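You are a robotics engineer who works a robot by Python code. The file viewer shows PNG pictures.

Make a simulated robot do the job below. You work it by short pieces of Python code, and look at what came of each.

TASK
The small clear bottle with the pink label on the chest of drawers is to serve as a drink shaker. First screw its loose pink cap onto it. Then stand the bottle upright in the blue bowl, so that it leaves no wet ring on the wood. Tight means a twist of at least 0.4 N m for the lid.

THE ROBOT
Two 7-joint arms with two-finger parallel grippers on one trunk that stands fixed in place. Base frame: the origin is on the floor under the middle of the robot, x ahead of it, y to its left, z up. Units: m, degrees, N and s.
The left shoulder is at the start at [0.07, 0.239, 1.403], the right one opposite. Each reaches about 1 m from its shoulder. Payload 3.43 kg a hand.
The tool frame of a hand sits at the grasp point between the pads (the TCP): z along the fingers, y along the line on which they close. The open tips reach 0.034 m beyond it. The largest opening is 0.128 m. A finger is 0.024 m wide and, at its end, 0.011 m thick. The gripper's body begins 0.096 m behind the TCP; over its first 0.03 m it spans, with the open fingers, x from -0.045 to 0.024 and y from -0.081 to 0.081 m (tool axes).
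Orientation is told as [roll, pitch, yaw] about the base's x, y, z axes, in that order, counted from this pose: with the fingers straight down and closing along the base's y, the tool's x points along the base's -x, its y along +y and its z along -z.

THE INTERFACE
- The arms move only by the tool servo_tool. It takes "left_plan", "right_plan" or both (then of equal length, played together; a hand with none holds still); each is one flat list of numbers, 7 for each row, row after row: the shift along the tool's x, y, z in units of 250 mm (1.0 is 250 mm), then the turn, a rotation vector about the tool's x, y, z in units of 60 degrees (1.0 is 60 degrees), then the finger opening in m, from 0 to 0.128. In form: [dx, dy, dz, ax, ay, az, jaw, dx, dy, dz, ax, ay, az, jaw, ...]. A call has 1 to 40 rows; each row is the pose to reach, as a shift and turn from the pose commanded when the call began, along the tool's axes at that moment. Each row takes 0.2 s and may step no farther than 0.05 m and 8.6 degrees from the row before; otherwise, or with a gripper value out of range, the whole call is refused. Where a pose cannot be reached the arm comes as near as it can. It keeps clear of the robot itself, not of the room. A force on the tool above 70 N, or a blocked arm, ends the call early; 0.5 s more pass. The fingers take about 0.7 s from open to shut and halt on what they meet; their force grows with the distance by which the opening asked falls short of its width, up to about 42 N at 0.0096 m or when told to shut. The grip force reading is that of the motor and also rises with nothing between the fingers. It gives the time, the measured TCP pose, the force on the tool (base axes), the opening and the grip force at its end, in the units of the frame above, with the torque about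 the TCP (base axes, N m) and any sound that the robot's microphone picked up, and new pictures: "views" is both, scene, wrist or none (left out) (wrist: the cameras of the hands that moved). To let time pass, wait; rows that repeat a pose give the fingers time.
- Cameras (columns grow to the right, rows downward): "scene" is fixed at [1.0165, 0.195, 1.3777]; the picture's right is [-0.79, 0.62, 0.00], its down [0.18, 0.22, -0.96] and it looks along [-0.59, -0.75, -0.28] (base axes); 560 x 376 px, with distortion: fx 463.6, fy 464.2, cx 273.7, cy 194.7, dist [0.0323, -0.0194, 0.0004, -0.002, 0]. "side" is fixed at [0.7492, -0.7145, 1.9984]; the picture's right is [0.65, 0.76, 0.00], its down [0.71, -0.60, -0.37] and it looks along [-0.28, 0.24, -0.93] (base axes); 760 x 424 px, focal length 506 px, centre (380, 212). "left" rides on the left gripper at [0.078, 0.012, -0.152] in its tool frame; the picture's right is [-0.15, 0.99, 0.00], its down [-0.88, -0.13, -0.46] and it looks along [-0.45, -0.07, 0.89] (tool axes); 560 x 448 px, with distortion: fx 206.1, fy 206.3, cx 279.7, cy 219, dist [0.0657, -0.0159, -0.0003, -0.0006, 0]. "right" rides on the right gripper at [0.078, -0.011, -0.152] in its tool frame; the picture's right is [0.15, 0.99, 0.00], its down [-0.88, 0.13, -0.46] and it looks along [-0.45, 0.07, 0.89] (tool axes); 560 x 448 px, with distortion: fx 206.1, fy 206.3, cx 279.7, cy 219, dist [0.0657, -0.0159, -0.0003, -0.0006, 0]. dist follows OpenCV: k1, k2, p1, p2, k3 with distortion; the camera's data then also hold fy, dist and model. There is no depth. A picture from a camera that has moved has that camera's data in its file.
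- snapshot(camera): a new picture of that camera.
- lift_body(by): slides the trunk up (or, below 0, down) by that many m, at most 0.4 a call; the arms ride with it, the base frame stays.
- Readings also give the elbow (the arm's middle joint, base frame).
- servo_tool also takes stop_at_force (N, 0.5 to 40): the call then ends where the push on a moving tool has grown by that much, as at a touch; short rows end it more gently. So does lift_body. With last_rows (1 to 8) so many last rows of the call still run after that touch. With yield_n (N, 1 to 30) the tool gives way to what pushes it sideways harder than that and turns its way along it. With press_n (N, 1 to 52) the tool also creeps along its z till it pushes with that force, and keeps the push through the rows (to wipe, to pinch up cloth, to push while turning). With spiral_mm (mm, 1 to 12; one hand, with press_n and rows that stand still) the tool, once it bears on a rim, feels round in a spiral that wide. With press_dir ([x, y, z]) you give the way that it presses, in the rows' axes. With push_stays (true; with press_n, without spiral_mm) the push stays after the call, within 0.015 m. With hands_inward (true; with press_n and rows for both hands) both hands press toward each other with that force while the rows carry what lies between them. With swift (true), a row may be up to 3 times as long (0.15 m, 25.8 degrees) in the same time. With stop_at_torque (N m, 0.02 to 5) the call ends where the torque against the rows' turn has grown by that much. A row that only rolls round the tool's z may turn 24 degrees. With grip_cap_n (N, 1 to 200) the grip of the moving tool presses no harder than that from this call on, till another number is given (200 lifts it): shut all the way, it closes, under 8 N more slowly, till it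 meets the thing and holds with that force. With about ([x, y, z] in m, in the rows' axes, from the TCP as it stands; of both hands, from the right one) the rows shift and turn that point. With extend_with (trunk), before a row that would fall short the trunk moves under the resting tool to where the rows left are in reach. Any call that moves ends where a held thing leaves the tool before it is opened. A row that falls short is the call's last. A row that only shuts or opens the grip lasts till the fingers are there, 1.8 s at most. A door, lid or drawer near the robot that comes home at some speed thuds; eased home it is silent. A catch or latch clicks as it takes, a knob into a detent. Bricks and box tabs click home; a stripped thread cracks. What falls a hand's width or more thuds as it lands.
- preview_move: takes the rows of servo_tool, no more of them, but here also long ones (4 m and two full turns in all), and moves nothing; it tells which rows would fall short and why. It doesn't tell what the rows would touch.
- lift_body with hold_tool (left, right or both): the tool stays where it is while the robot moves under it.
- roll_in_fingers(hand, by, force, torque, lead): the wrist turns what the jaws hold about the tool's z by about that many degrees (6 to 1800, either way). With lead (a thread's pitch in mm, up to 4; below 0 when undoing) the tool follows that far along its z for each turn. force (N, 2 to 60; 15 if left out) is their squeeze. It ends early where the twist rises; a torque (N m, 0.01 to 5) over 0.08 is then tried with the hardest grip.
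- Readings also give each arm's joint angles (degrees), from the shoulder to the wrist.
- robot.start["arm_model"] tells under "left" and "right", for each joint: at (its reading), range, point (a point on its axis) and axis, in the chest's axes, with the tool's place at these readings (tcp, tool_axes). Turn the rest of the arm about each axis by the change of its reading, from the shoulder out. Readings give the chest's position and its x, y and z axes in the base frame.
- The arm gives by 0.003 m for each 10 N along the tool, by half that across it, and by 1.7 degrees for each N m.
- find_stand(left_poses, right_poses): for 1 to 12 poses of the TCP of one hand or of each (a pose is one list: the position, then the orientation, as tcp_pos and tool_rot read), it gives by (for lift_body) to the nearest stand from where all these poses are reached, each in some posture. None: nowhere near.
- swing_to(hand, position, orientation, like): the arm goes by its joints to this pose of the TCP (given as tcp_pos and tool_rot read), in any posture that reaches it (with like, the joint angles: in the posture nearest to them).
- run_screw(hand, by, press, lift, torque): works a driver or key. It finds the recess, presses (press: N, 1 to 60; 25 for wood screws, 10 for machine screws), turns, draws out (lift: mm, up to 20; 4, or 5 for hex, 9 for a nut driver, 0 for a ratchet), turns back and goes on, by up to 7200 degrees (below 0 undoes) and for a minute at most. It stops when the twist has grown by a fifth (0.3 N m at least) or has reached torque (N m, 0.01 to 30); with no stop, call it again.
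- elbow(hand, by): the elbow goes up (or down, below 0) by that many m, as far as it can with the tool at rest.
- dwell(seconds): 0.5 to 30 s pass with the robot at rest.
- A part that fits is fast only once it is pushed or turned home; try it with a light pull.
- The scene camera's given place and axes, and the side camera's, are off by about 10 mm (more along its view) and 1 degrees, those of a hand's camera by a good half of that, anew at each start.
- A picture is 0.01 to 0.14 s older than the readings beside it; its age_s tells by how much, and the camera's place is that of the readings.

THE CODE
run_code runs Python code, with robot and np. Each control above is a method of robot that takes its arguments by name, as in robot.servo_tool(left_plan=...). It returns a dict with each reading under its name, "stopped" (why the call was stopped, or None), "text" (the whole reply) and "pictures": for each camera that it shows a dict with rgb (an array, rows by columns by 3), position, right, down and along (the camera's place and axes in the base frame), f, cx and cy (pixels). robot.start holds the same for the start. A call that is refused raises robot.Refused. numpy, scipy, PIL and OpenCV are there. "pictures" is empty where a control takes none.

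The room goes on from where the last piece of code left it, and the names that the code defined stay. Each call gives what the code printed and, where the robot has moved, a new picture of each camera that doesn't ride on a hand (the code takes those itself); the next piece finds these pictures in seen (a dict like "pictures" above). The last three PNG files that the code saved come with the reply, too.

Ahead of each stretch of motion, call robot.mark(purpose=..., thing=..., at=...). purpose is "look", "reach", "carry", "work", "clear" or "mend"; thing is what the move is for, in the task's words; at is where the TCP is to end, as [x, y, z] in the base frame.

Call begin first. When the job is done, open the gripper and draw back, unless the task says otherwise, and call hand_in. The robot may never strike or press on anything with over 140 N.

Request:
begin()

```text
The code runs in /workdir/runs/start0.
time: 0.0
left_tcp_pos: [0.6015, -0.0839, 1.3003]
left_tool_rot: [0.1, 0.1, 0.0]
left_force: [-0.2, -0.2, 0.3]
left_wrist_torque: [0.04, 0.01, -0.01]
left_gripper_width: 0.1282
left_finger_force: 0.0
left_joint angles: [104.1, 4.0, -89.3, 79.9, 103.4, -94.0, 76.6]
left_elbow: [0.4859, 0.2366, 1.5111]
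right_tcp_pos: [0.214, -0.6687, 1.3775]
right_tool_rot: [0.1, 0.0, 0.0]
right_force: [1.6, 0.9, 0.1]
right_wrist_torque: [0.01, 0.01, 0.0]
right_gripper_width: 0.1279
right_finger_force: 0.0
right_joint angles: [116.6, 18.4, 69.1, 110.4, 62.5, 91.7, 46.1]
right_elbow: [0.4202, -0.4049, 1.5898]
trunk travel left (down, up): [-0.883, 0.057]
chest position: [0.0058, -0.0021, 1.4023]
chest axes: [[1.0, 0.0002, -0.004], [-0.0002, 1.0, 0.0019], [0.004, -0.0019, 1.0]]
at 0 s; pictures: scene, side
```

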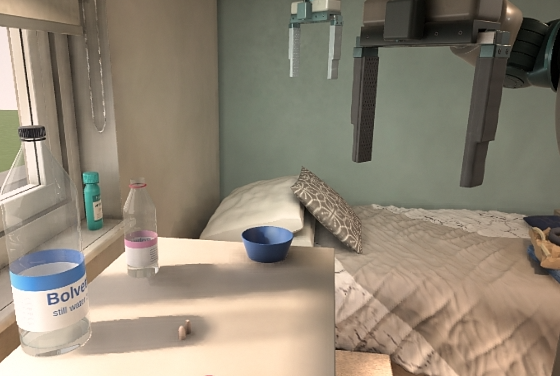

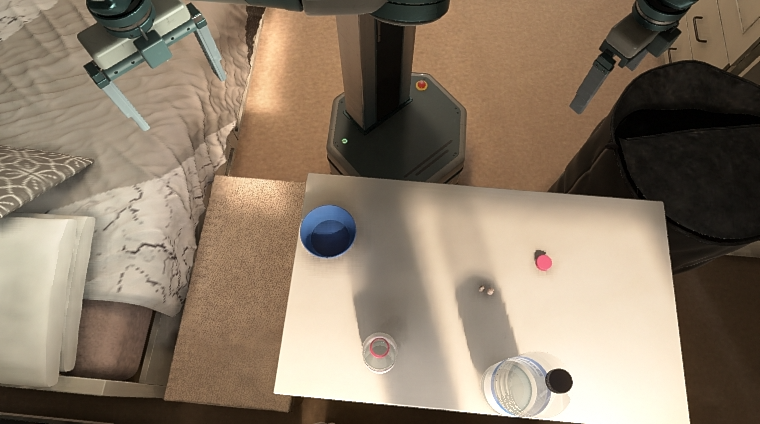

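```python
import cv2, json
from PIL import Image
print(robot.start.keys())
print(robot.start['text'])
print(robot.start['arm_model'])
for k,p in robot.start['pictures'].items():
    print(k,{a:b for a,b in p.items() if a!='rgb'}, p['rgb'].shape)
P={}
for c in ['scene','side','left','right']:
    r=robot.snapshot(camera=c)
    P[c]=r['pictures'][c]
    print(c,{a:b for a,b in P[c].items() if a!='rgb'})
Image.fromarray(P['scene']['rgb']).resize((1680,1128),Image.LANCZOS).save('a.png')
Image.fromarray(P['side']['rgb']).resize((1900,1060),Image.LANCZOS).save('b.png')
Image.fromarray(np.hstack([P['left']['rgb'],P['right']['rgb']])).resize((2000,800),Image.LANCZOS).save('c.png')
```

```text
dict_keys(['stopped', 'text', 'time', 'left_tcp_pos', 'left_tool_rot', 'left_force', 'left_wrist_torque', 'left_gripper_width', 'left_finger_force', 'left_joint angles', 'left_elbow', 'right_tcp_pos', 'right_tool_rot', 'right_force', 'right_wrist_torque', 'right_gripper_width', 'right_finger_force', 'right_joint angles', 'right_elbow', 'trunk travel left (down, up)', 'chest position', 'chest axes', 'pictures', 'arm_model'])
time: 0.0
left_tcp_pos: [0.6015, -0.0839, 1.3003]
left_tool_rot: [0.1, 0.1, 0.0]
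left_force: [-0.2, -0.2, 0.3]
left_wrist_torque: [0.04, 0.01, -0.01]
left_gripper_width: 0.1282
left_finger_force: 0.0
left_joint angles: [104.1, 4.0, -89.3, 79.9, 103.4, -94.0, 76.6]
left_elbow: [0.4859, 0.2366, 1.5111]
right_tcp_pos: [0.214, -0.6687, 1.3775]
right_tool_rot: [0.1, 0.0, 0.0]
right_force: [1.6, 0.9, 0.1]
right_wrist_torque: [0.01, 0.01, 0.0]
right_gripper_width: 0.1279
right_finger_force: 0.0
right_joint angles: [116.6, 18.4, 69.1, 110.4, 62.5, 91.7, 46.1]
right_elbow: [0.4202, -0.4049, 1.5898]
trunk travel left (down, up): [-0.883, 0.057]
chest position: [0.0058, -0.0021, 1.4023]
chest axes: [[1.0, 0.0002, -0.004], [-0.0002, 1.0, 0.0019], [0.004, -0.0019, 1.0]]
{'left': {'at': [104.09, 3.96, -89.3, 79.91, 103.42, -93.97, 76.6], 'range': [[-66.0, 170.0], [-23.0, 147.0], [-147.0, 147.0], [2.0, 144.0], [-164.0, 164.0], [-115.0, 115.0], [-172.0, 172.0]], 'point': [[0.0644, 0.1659, 0.0003], [0.0644, 0.242, 0.0002], [0.1886, 0.251, 0.0319], [0.4806, 0.2392, 0.1068], [0.5363, 0.1427, 0.1225], [0.5894, -0.0793, 0.1394], [0.5898, -0.0795, 0.0844]], 'axis': [[0.0, -1.0, 0.0019], [-0.2474, 0.0018, 0.9689], [-0.9666, -0.0694, -0.2466], [0.2482, -0.0141, -0.9686], [-0.2321, 0.9699, -0.0736], [-0.9724, -0.2332, -0.0061], [-0.007, 0.0028, 1.0]], 'slides': [False, False, False, False, False, False, False], 'tcp': [0.591, -0.08, -0.0966], 'tool_axes': [[-1.0, -0.0014, -0.007], [-0.0014, 1.0, -0.0028], [0.007, -0.0028, -1.0]]}, 'right': {'at': [116.61, 18.41, 69.06, 110.4, 62.53, 91.66, 46.12], 'range': [[-66.0, 170.0], [-23.0, 147.0], [-147.0, 147.0], [2.0, 144.0], [-164.0, 164.0], [-115.0, 115.0], [-172.0, 172.0]], 'point': [[0.0644, -0.1607, 0.0009], [0.0644, -0.2368, 0.0011], [0.1732, -0.2773, 0.0562], [0.4132, -0.4007, 0.1909], [0.3596, -0.498, 0.209], [0.201, -0.6629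, 0.215], [0.2014, -0.6631, 0.16]], 'axis': [[0.0, -1.0, 0.0019], [0.4514, -0.0017, -0.8923], [0.8466, -0.3151, 0.4289], [0.3209, -0.3407, -0.8837], [-0.693, -0.7205, 0.0261], [0.7208, -0.6931, 0.0069], [0.0069, -0.0027, -1.0]], 'slides': [False, False, False, False, False, False, False], 'tcp': [0.2026, -0.6636, -0.021], 'tool_axes': [[-1.0, -0.0001, -0.0069], [-0.0001, 1.0, -0.0027], [0.0069, -0.0027, -1.0]]}}
scene {'position': array([1.0165, 0.195 , 1.3777]), 'right': array([-0.785 ,  0.6195,  0.    ]), 'down': array([ 0.1756,  0.2225, -0.959 ]), 'along': array([-0.5941, -0.7528, -0.2835]), 'f': 463.6, 'cx': 273.7, 'cy': 194.7, 'fy': 464.2, 'dist': array([ 0.0323, -0.0194,  0.0004, -0.002 ,  0.    ]), 'model': 'radial', 'age_s': 0.093} (376, 560, 3)
right {'position': array([ 0.1357, -0.678 ,  1.5293]), 'right': array([-1.463e-01,  9.893e-01,  7.000e-04]), 'down': array([0.8811, 0.1299, 0.4548]), 'along': array([ 0.4498,  0.0672, -0.8905]), 'f': 206.1, 'cx': 279.7, 'cy': 219.0, 'fy': 206.3, 'dist': array([ 0.0657, -0.0159, -0.0003, -0.0006,  0.    ]), 'model': 'radial', 'age_s': 0.035} (448, 560, 3)
left {'position': array([ 0.5234, -0.0733,  1.4534]), 'right': array([1.454e-01, 9.894e-01, 6.000e-04]), 'down': array([ 0.8814, -0.1298,  0.4542]), 'along': array([ 0.4494, -0.0655, -0.8909]), 'f': 206.1, 'cx': 279.7, 'cy': 219.0, 'fy': 206.3, 'dist': array([ 0.0657, -0.0159, -0.0003, -0.0006,  0.    ]), 'model': 'radial', 'age_s': 0.027} (448, 560, 3)
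side {'position': array([ 0.7492, -0.7145,  1.9984]), 'right': array([0.6493, 0.7605, 0.    ]), 'down': array([ 0.7076, -0.6042, -0.3664]), 'along': array([-0.2786,  0.2379, -0.9305]), 'f': 505.9, 'cx': 380.0, 'cy': 212.0, 'age_s': 0.096} (424, 760, 3)
scene {'position': array([1.0165, 0.195 , 1.3777]), 'right': array([-0.785 ,  0.6195,  0.    ]), 'down': array([ 0.1756,  0.2225, -0.959 ]), 'along': array([-0.5941, -0.7528, -0.2835]), 'f': 463.6, 'cx': 273.7, 'cy': 194.7, 'fy': 464.2, 'dist': array([ 0.0323, -0.0194,  0.0004, -0.002 ,  0.    ]), 'model': 'radial', 'age_s': 0.093}
side {'position': array([ 0.7492, -0.7145,  1.9984]), 'right': array([0.6493, 0.7605, 0.    ]), 'down': array([ 0.7076, -0.6042, -0.3664]), 'along': array([-0.2786,  0.2379, -0.9305]), 'f': 505.9, 'cx': 380.0, 'cy': 212.0, 'age_s': 0.096}
left {'position': array([ 0.5234, -0.0733,  1.4534]), 'right': array([1.454e-01, 9.894e-01, 6.000e-04]), 'down': array([ 0.8814, -0.1298,  0.4542]), 'along': array([ 0.4494, -0.0655, -0.8909]), 'f': 206.1, 'cx': 279.7, 'cy': 219.0, 'fy': 206.3, 'dist': array([ 0.0657, -0.0159, -0.0003, -0.0006,  0.    ]), 'model': 'radial', 'age_s': 0.027}
right {'position': array([ 0.1357, -0.678 ,  1.5293]), 'right': array([-1.463e-01,  9.893e-01,  7.000e-04]), 'down': array([0.8811, 0.1299, 0.4548]), 'along': array([ 0.4498,  0.0672, -0.8905]), 'f': 206.1, 'cx': 279.7, 'cy': 219.0, 'fy': 206.3, 'dist': array([ 0.0657, -0.0159, -0.0003, -0.0006,  0.    ]), 'model': 'radial', 'age_s': 0.035}
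at 0 s; pictures: a.png, b.png, c.png
```

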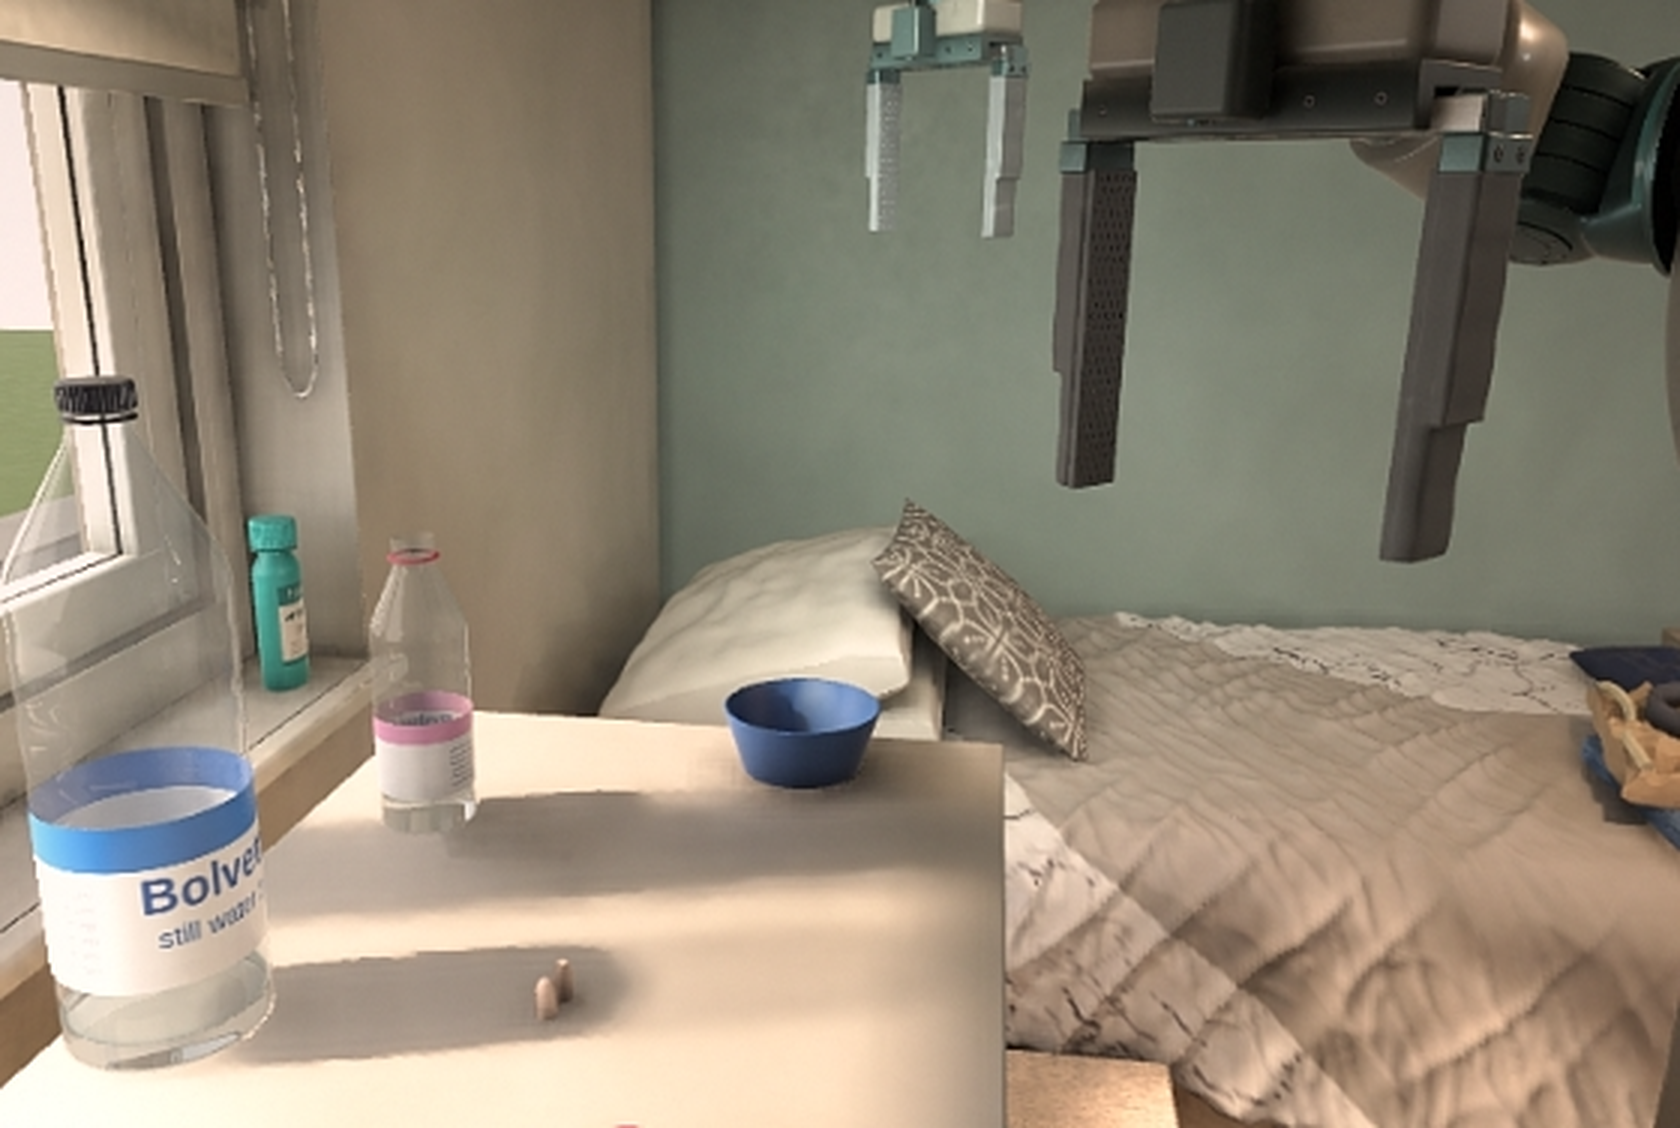

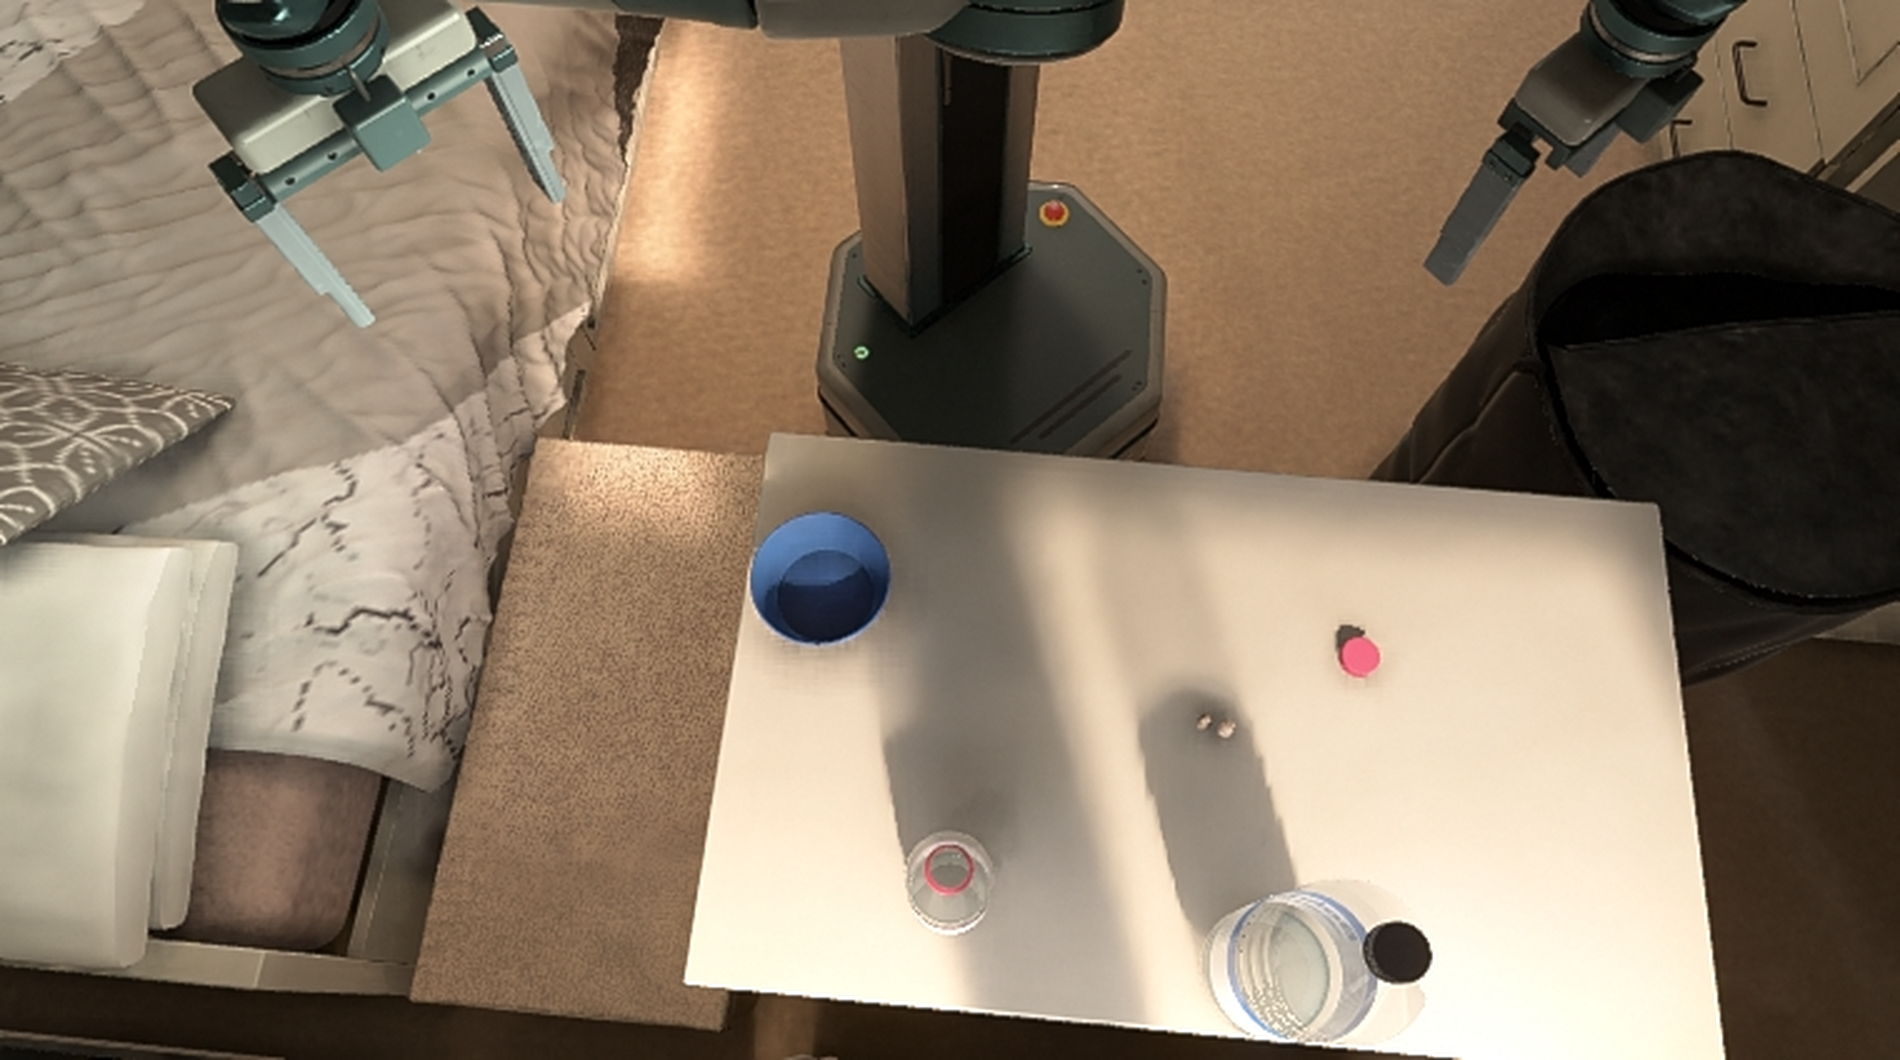

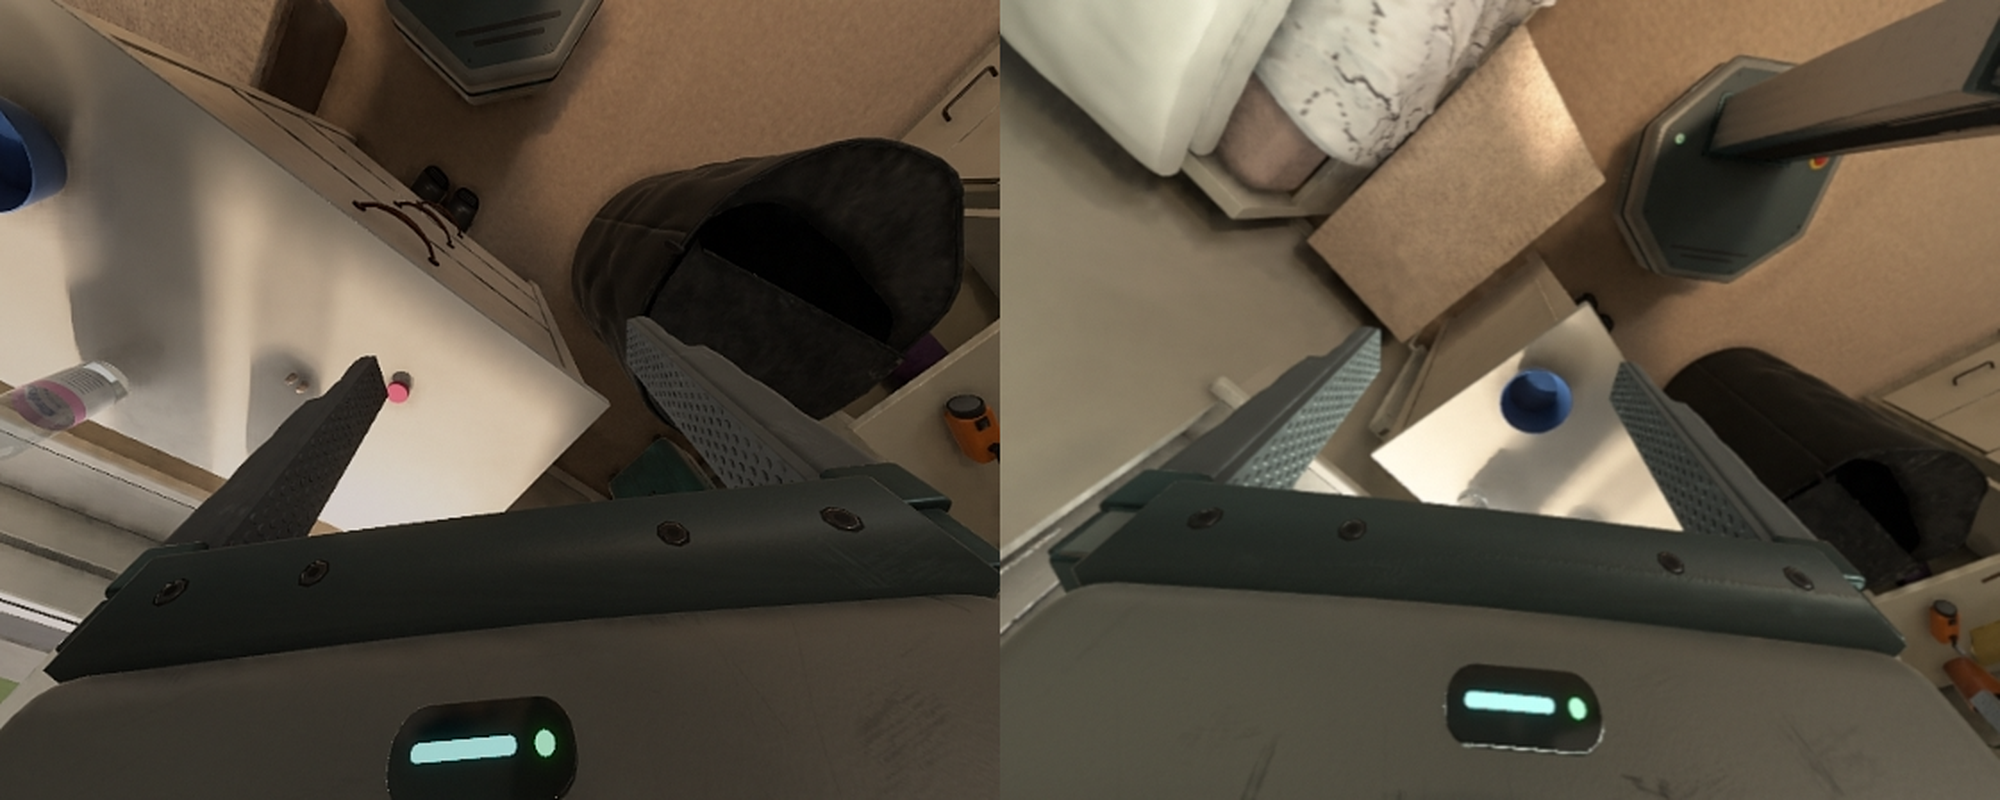

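```python
from scipy.spatial.transform import Rotation as Rot
from scipy.optimize import least_squares
def K(p): return np.array([[p['f'],0,p['cx']],[0,p.get('fy',p['f']),p['cy']],[0,0,1.]])
def D(p): return np.array(p.get('dist',np.zeros(5)),float)
def Rc(p):
    M=np.array([p['right'],p['down'],p['along']]).T
    u,s,vt=np.linalg.svd(M); return u@vt
def ray(p,uv):
    n=cv2.undistortPoints(np.array([[uv]],float),K(p),D(p))[0,0]
    d=Rc(p)@np.array([n[0],n[1],1]); return np.array(p['position']),d/np.linalg.norm(d)
def proj(p,X):
    X=np.atleast_2d(np.array(X,float)); c=(X-p['position'])@Rc(p)
    uv,_=cv2.projectPoints(c,np.zeros(3),np.zeros(3),K(p),D(p)); return uv[:,0]
def tri(obs):
    A=np.zeros((3,3));b=np.zeros(3)
    for p,uv in obs:
        o,d=ray(p,uv);M=np.eye(3)-np.outer(d,d);A+=M;b+=M@o
    X=np.linalg.solve(A,b)
    return X,[np.round(proj(p,X)[0]-uv,1) for p,uv in obs]
def onz(p,uv,z):
    o,d=ray(p,uv); return o+d*(z-o[2])/d[2]
def crop(p,x0,y0,x1,y1,s,grid=10,pts=None):
    im=p['rgb'] if isinstance(p,dict) else p
    M=np.array([[s,0,(-x0+0.5)*s-0.5],[0,s,(-y0+0.5)*s-0.5]],float)
    o=cv2.warpAffine(im,M,((x1-x0)*s,(y1-y0)*s),flags=cv2.INTER_CUBIC)
    if grid:
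        for x in range((x0//grid+1)*grid,x1,grid):
            X=int(round((x-x0+0.5)*s-0.5)); cv2.line(o,(X,0),(X,8),(255,255,0),1); cv2.putText(o,str(x),(X-12,20),0,0.4,(255,255,0),1)
            for y in range((y0//grid+1)*grid,y1,grid):
                Y=int(round((y-y0+0.5)*s-0.5)); cv2.circle(o,(X,Y),1,(0,255,0),-1)
        for y in range((y0//grid+1)*grid,y1,grid):
            Y=int(round((y-y0+0.5)*s-0.5)); cv2.line(o,(0,Y),(8,Y),(255,255,0),1); cv2.putText(o,str(y),(10,Y+4),0,0.4,(255,255,0),1)
    if pts is not None:
        for u,v in pts:
            cv2.circle(o,(int(round((u-x0+0.5)*s-0.5)),int(round((v-y0+0.5)*s-0.5))),1,(255,0,0),-1)
    return o
def save(n,a): Image.fromarray(a).save(n)
sc=lambda u,v:((u+.5)/3-.5,(v+.5)/3-.5)
sd=lambda u,v:((u+.5)/2.5-.5,(v+.5)/2.5-.5)
wl=lambda u,v:((u+.5)*.56-.5,(v+.5)*.56-.5)
wr=lambda u,v:((u-1000+.5)*.56-.5,(v+.5)*.56-.5)
print('ring',tri([(P['scene'],sc(413,556)),(P['side'],sd(949,869))]))
print('corner',tri([(P['scene'],sc(1003,745)),(P['side'],sd(771,434)),(P['right'],wr(1587,303))]))
print('corner2',tri([(P['left'],wl(609,405)),(P['side'],sd(1658,504))]))
print('corner3',tri([(P['right'],wr(1371,455)),(P['side'],sd(685,983))]))
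print('cap',tri([(P['left'],wl(398,392)),(P['side'],sd(1360,657))]))
print('bowl',tri([(P['scene'],sc(802,706)),(P['side'],sd(820,578)),(P['right'],wr(1536,401))]))
print('big cap',tri([(P['scene'],sc(96,382)),(P['side'],sd(1400,953))]))
save('a.png',crop(P['scene'],100,160,310,290,8))
save('b.png',crop(P['side'],290,190,420,390,6))
save('c.png',np.hstack([crop(P['side'],520,240,570,290,12),crop(P['left'],200,195,250,245,12)]))
```

```text
ring (array([ 0.6786421 , -0.65341322,  1.139674  ]), [array([ 2.7, -0.5]), array([1.1, 3. ])])
corner (array([ 0.25871347, -0.51753647,  0.94331511]), [array([ 3.8, -1. ]), array([-1.3,  4.2]), array([0.7, 1. ])])
corner2 (array([0.82814242, 0.05567177, 0.94635235]), [array([0.1, 0.1]), array([-0.3,  0. ])])
corner3 (array([ 0.59034878, -0.85206565,  0.96167399]), [array([0.9, 0.1]), array([-1.4,  0.8])])
cap (array([ 0.75108269, -0.26015371,  0.96074258]), [array([0.1, 0.1]), array([-0.2, -0.1])])
bowl (array([ 0.41643369, -0.57538542,  0.99615637]), [array([ 3.9, -0.7]), array([-0.4,  3.9]), array([0.1, 0.8])])
big cap (array([ 0.87857157, -0.50735191,  1.28537334]), [array([1.6, 0.1]), array([0.9, 1.3])])
at 0 s; pictures: a.png, b.png, c.png
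```

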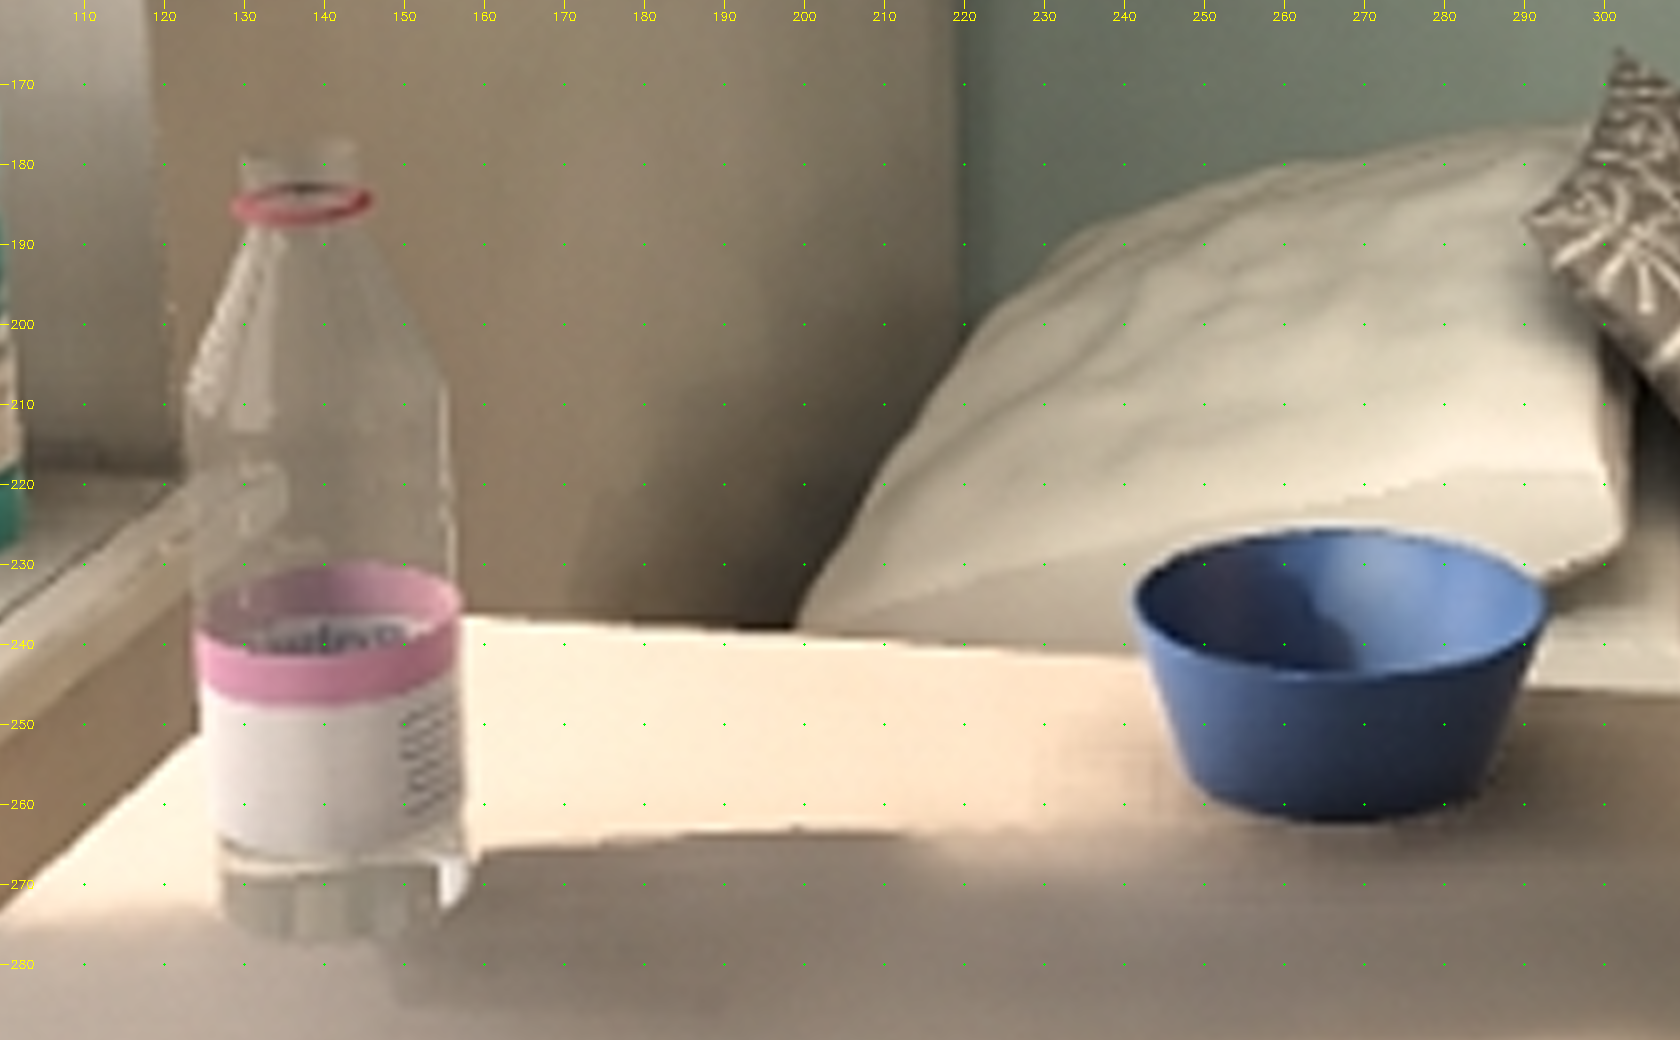

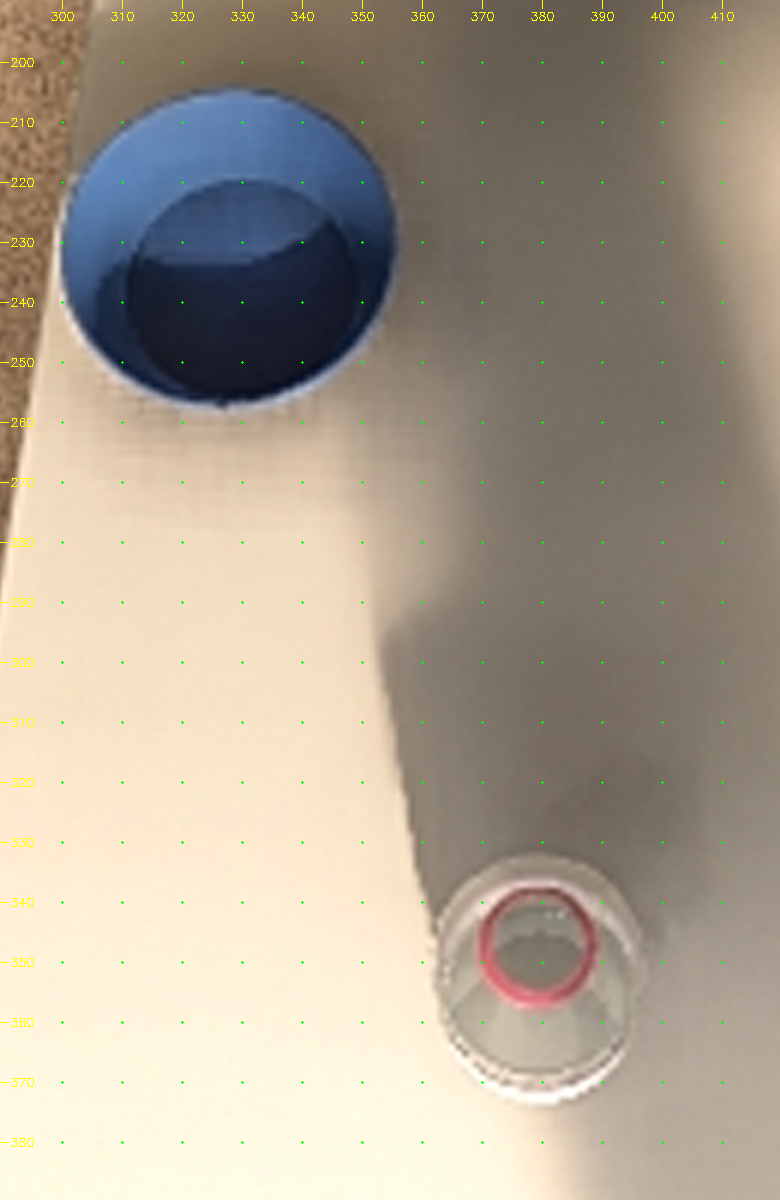

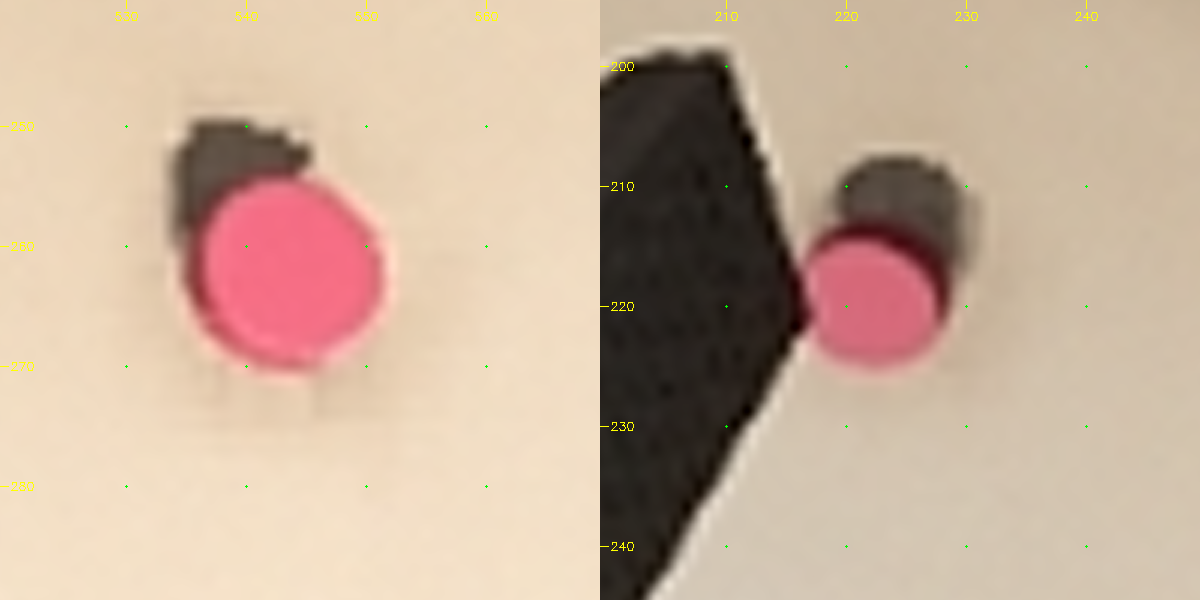

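```python
R0=np.diag([-1.,1,-1])
def Rt(rpy): return Rot.from_euler('xyz',rpy,degrees=True).as_matrix()@R0
def rpy(R): return Rot.from_matrix(R@R0.T).as_euler('xyz',degrees=True)
def sideR(head,pitch=0):
    h=np.radians(head);p=np.radians(pitch)
    z=np.array([np.cos(h)*np.cos(p),np.sin(h)*np.cos(p),-np.sin(p)]);x=np.array([np.cos(h)*np.sin(p),np.sin(h)*np.sin(p),np.cos(p)])
    return np.array([x,np.cross(z,x),z]).T
def fs(**k):
    try: return robot.find_stand(**k)['text']
    except Exception as e: return repr(e)
print('L cap',fs(left_poses=[[0.751,-0.26,0.986,0,0,0]]))
print('L bottle side',fs(left_poses=[[0.679,-0.653,1.05,*rpy(sideR(-56,2))]]))
print('L over bowl side',fs(left_poses=[[0.42,-0.575,1.12,*rpy(sideR(-67,2))]]))
print('R cap+bottle+bowl',fs(right_poses=[[0.751,-0.26,0.986,0,0,150],[0.679,-0.653,1.2,0,0,-60],[0.42,-0.575,1.2,0,0,60]]))
save('a.png',np.hstack([crop(P['scene'],280,10,350,90,10),crop(P['scene'],340,120,500,200,10)]))
save('b.png',np.hstack([crop(P['side'],110,45,240,140,9),crop(P['side'],555,30,625,125,9)]))
save('c.png',np.vstack([crop(P['right'],160,170,400,250,8),crop(P['left'],160,160,400,240,8)]))
```

```text
L cap by: None
L bottle side by: None
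L over bowl side by: None
R cap+bottle+bowl by: None
at 0 s; pictures: scene, side, b.png, c.png
```

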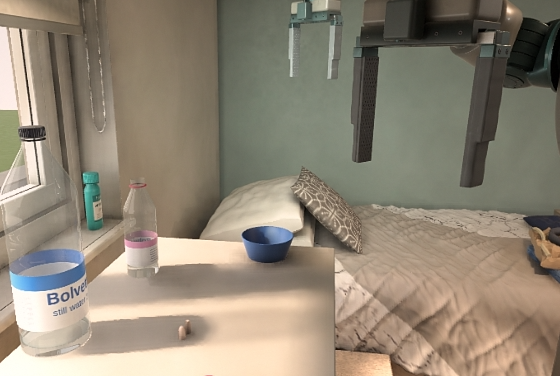

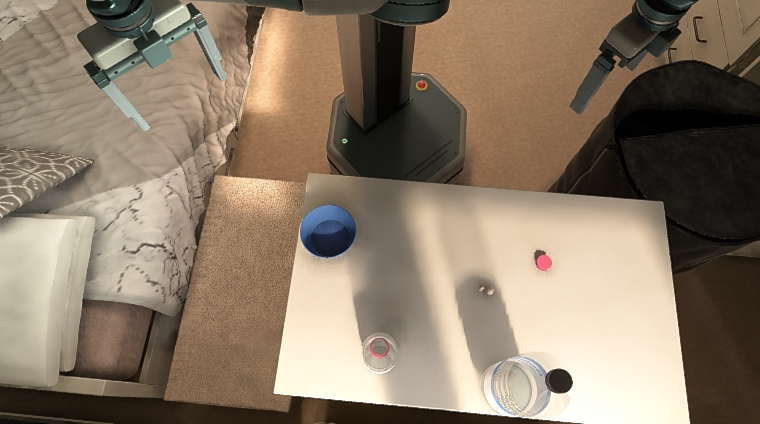

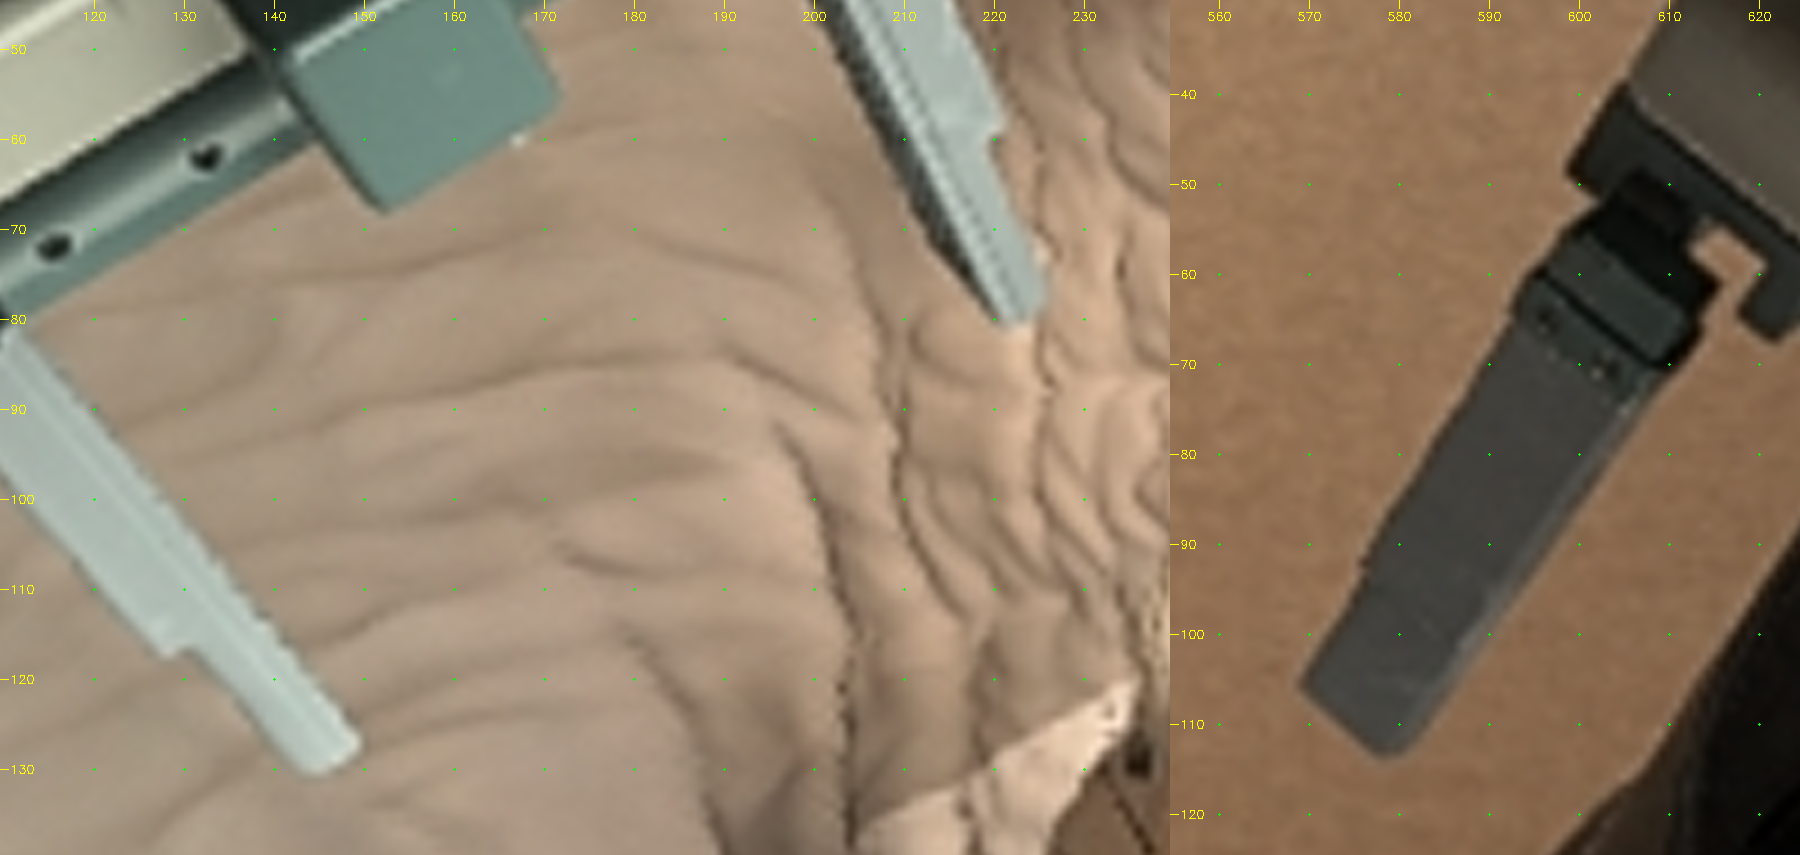

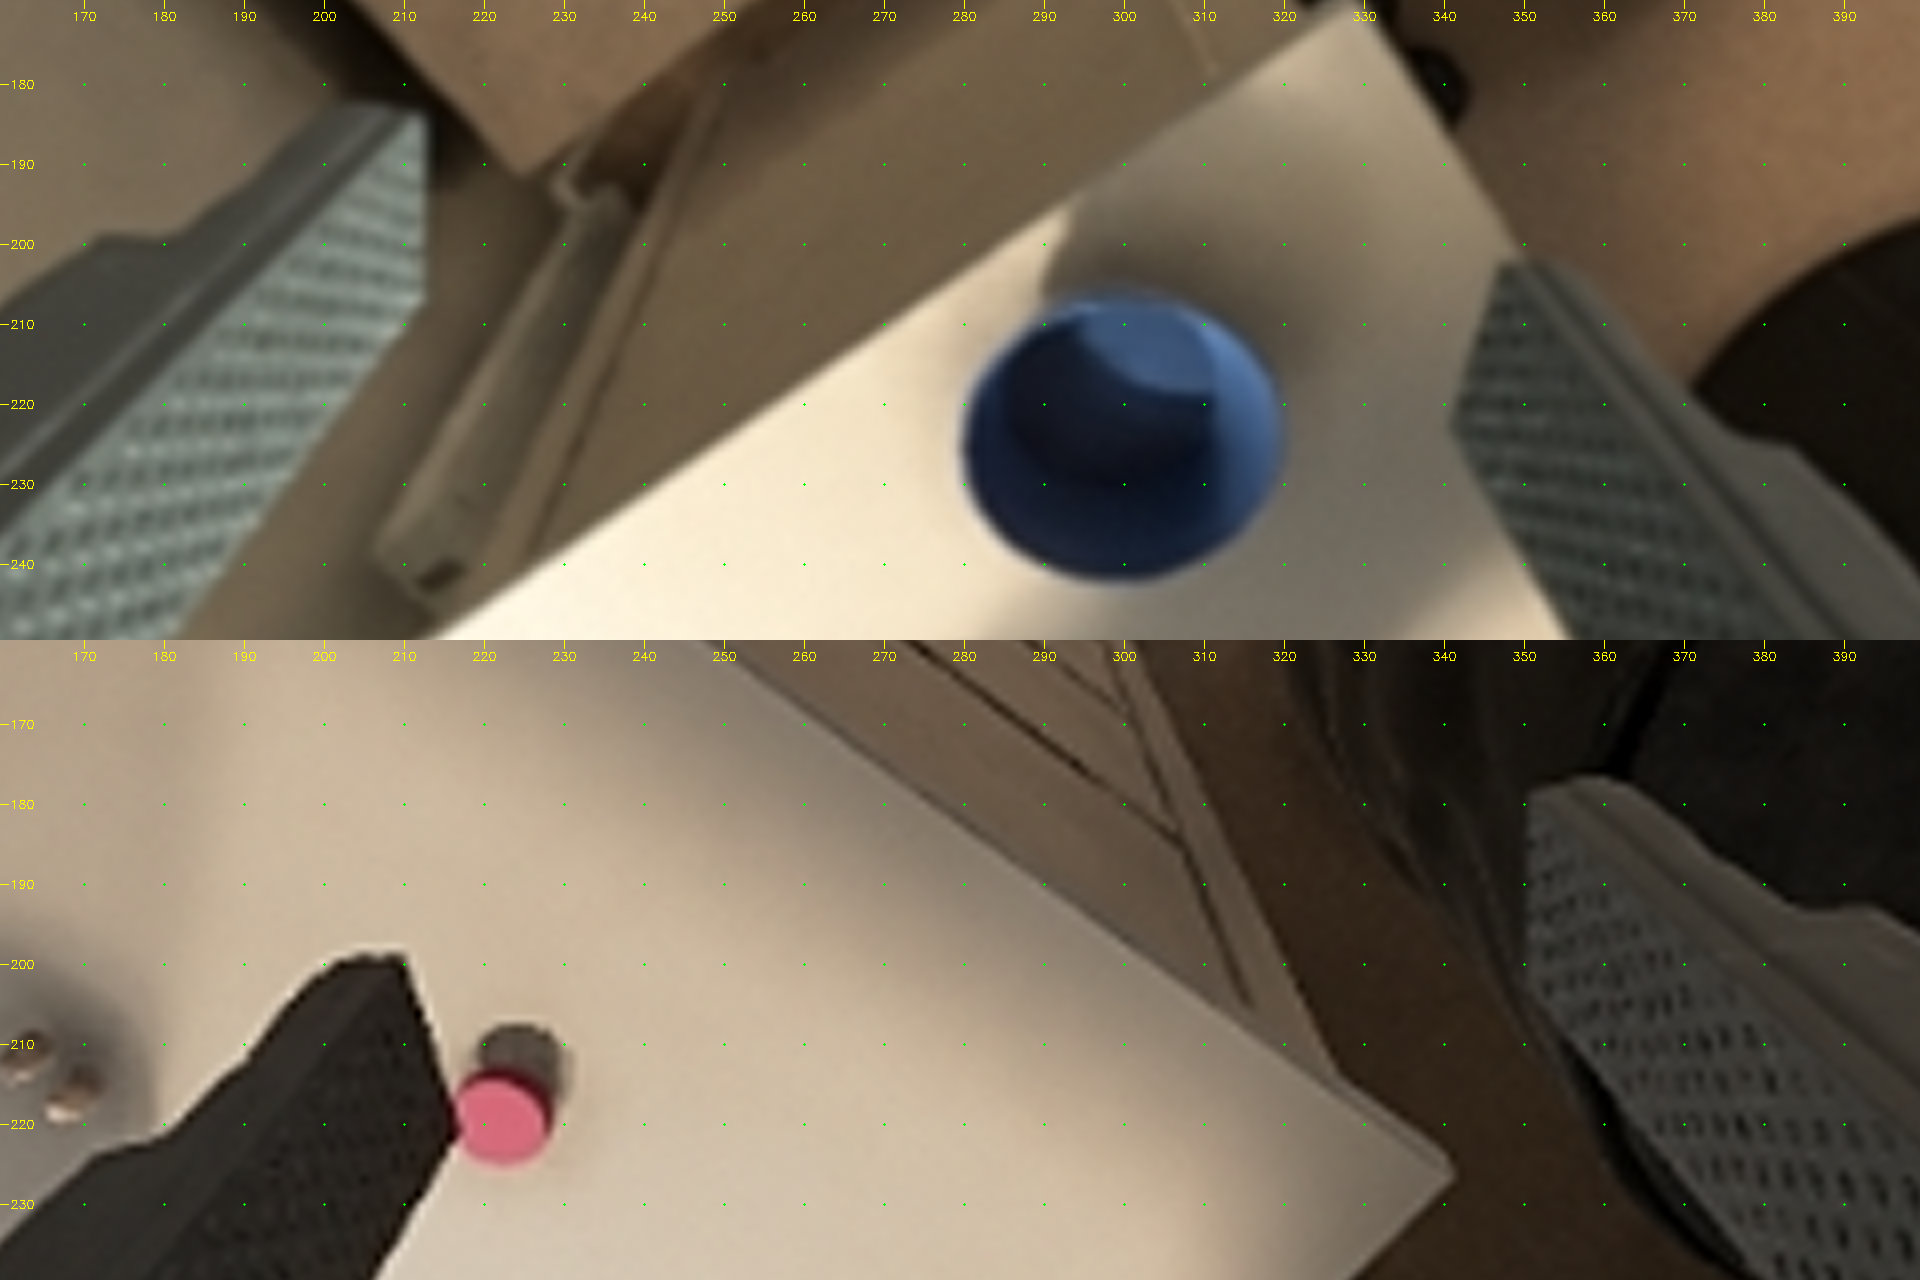

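```python
AM=robot.start['arm_model']
def fk(hand,q,st=None,dz=0):
    st=st or robot.start
    m=AM[hand];R=np.eye(3);t=np.zeros(3);pts=[]
    for i in range(7):
        a=np.array(m['axis'][i]);a=a/np.linalg.norm(a);p=np.array(m['point'][i])
        pts.append(R@p+t)
        Ri=Rot.from_rotvec(a*np.radians(q[i]-m['at'][i])).as_matrix()
        t=t+R@(p-Ri@p);R=R@Ri
    C=np.array(st['chest axes']).T;c=np.array(st['chest position'])+[0,0,dz]
    return C@(R@np.array(m['tcp'])+t)+c, C@R@np.array(m['tool_axes']).T, np.array(pts)@C.T+c
for e in [2,10,20,30,40,50,60]:
    q=list(AM['right']['at']);q[3]=e;_,_,pts=fk('right',q);print(e,np.linalg.norm(pts[5]-pts[1]))
for n,p in [('cap',[0.751,-0.26,0.986,0,0,150]),('cap0',[0.751,-0.26,0.986,0,0,0]),('bottle',[0.679,-0.653,1.2,0,0,-60]),('bottle90',[0.679,-0.653,1.2,0,0,90]),('bottle0',[0.679,-0.653,1.18,0,0,0]),('bowl',[0.42,-0.575,1.2,0,0,60]),('bottle side',[0.679,-0.653,1.05,*rpy(sideR(-35,2))]),('bottle side20',[0.679,-0.653,1.05,*rpy(sideR(-35,20))])]:
    print('R',n,fs(right_poses=[p]))
for n,p in [('over bowl',[0.42,-0.575,1.12,*rpy(sideR(-67,20))]),('a',[0.5,-0.45,1.1,*rpy(sideR(-60,10))]),('b',[0.5,-0.35,1.1,*rpy(sideR(-60,10))]),('c',[0.5,-0.35,1.1,*rpy(sideR(-60,2))]),('cap60',[0.751-0.011,-0.26+0.008,0.986,*rpy(sideR(-36,60))]),('cap45',[0.751-0.015,-0.26+0.011,0.98,*rpy(sideR(-36,45))])]:
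    print('L',n,fs(left_poses=[p]))
```

```text
2 0.7659688157857858
10 0.7677678880430993
20 0.764831976725928
30 0.7561591212423909
40 0.7418182725739214
50 0.7219237521242503
60 0.6966348547064658
R cap by: -0.1
R cap0 by: -0.1
R bottle by: None
R bottle90 by: None
R bottle0 by: None
R bowl by: 0.0
R bottle side by: 0.0
R bottle side20 by: 0.0
L over bowl by: None
L a by: -0.1
L b by: 0.0
L c by: 0.0
L cap60 by: -0.2
L cap45 by: -0.2
at 0 s; pictures: scene, side
```

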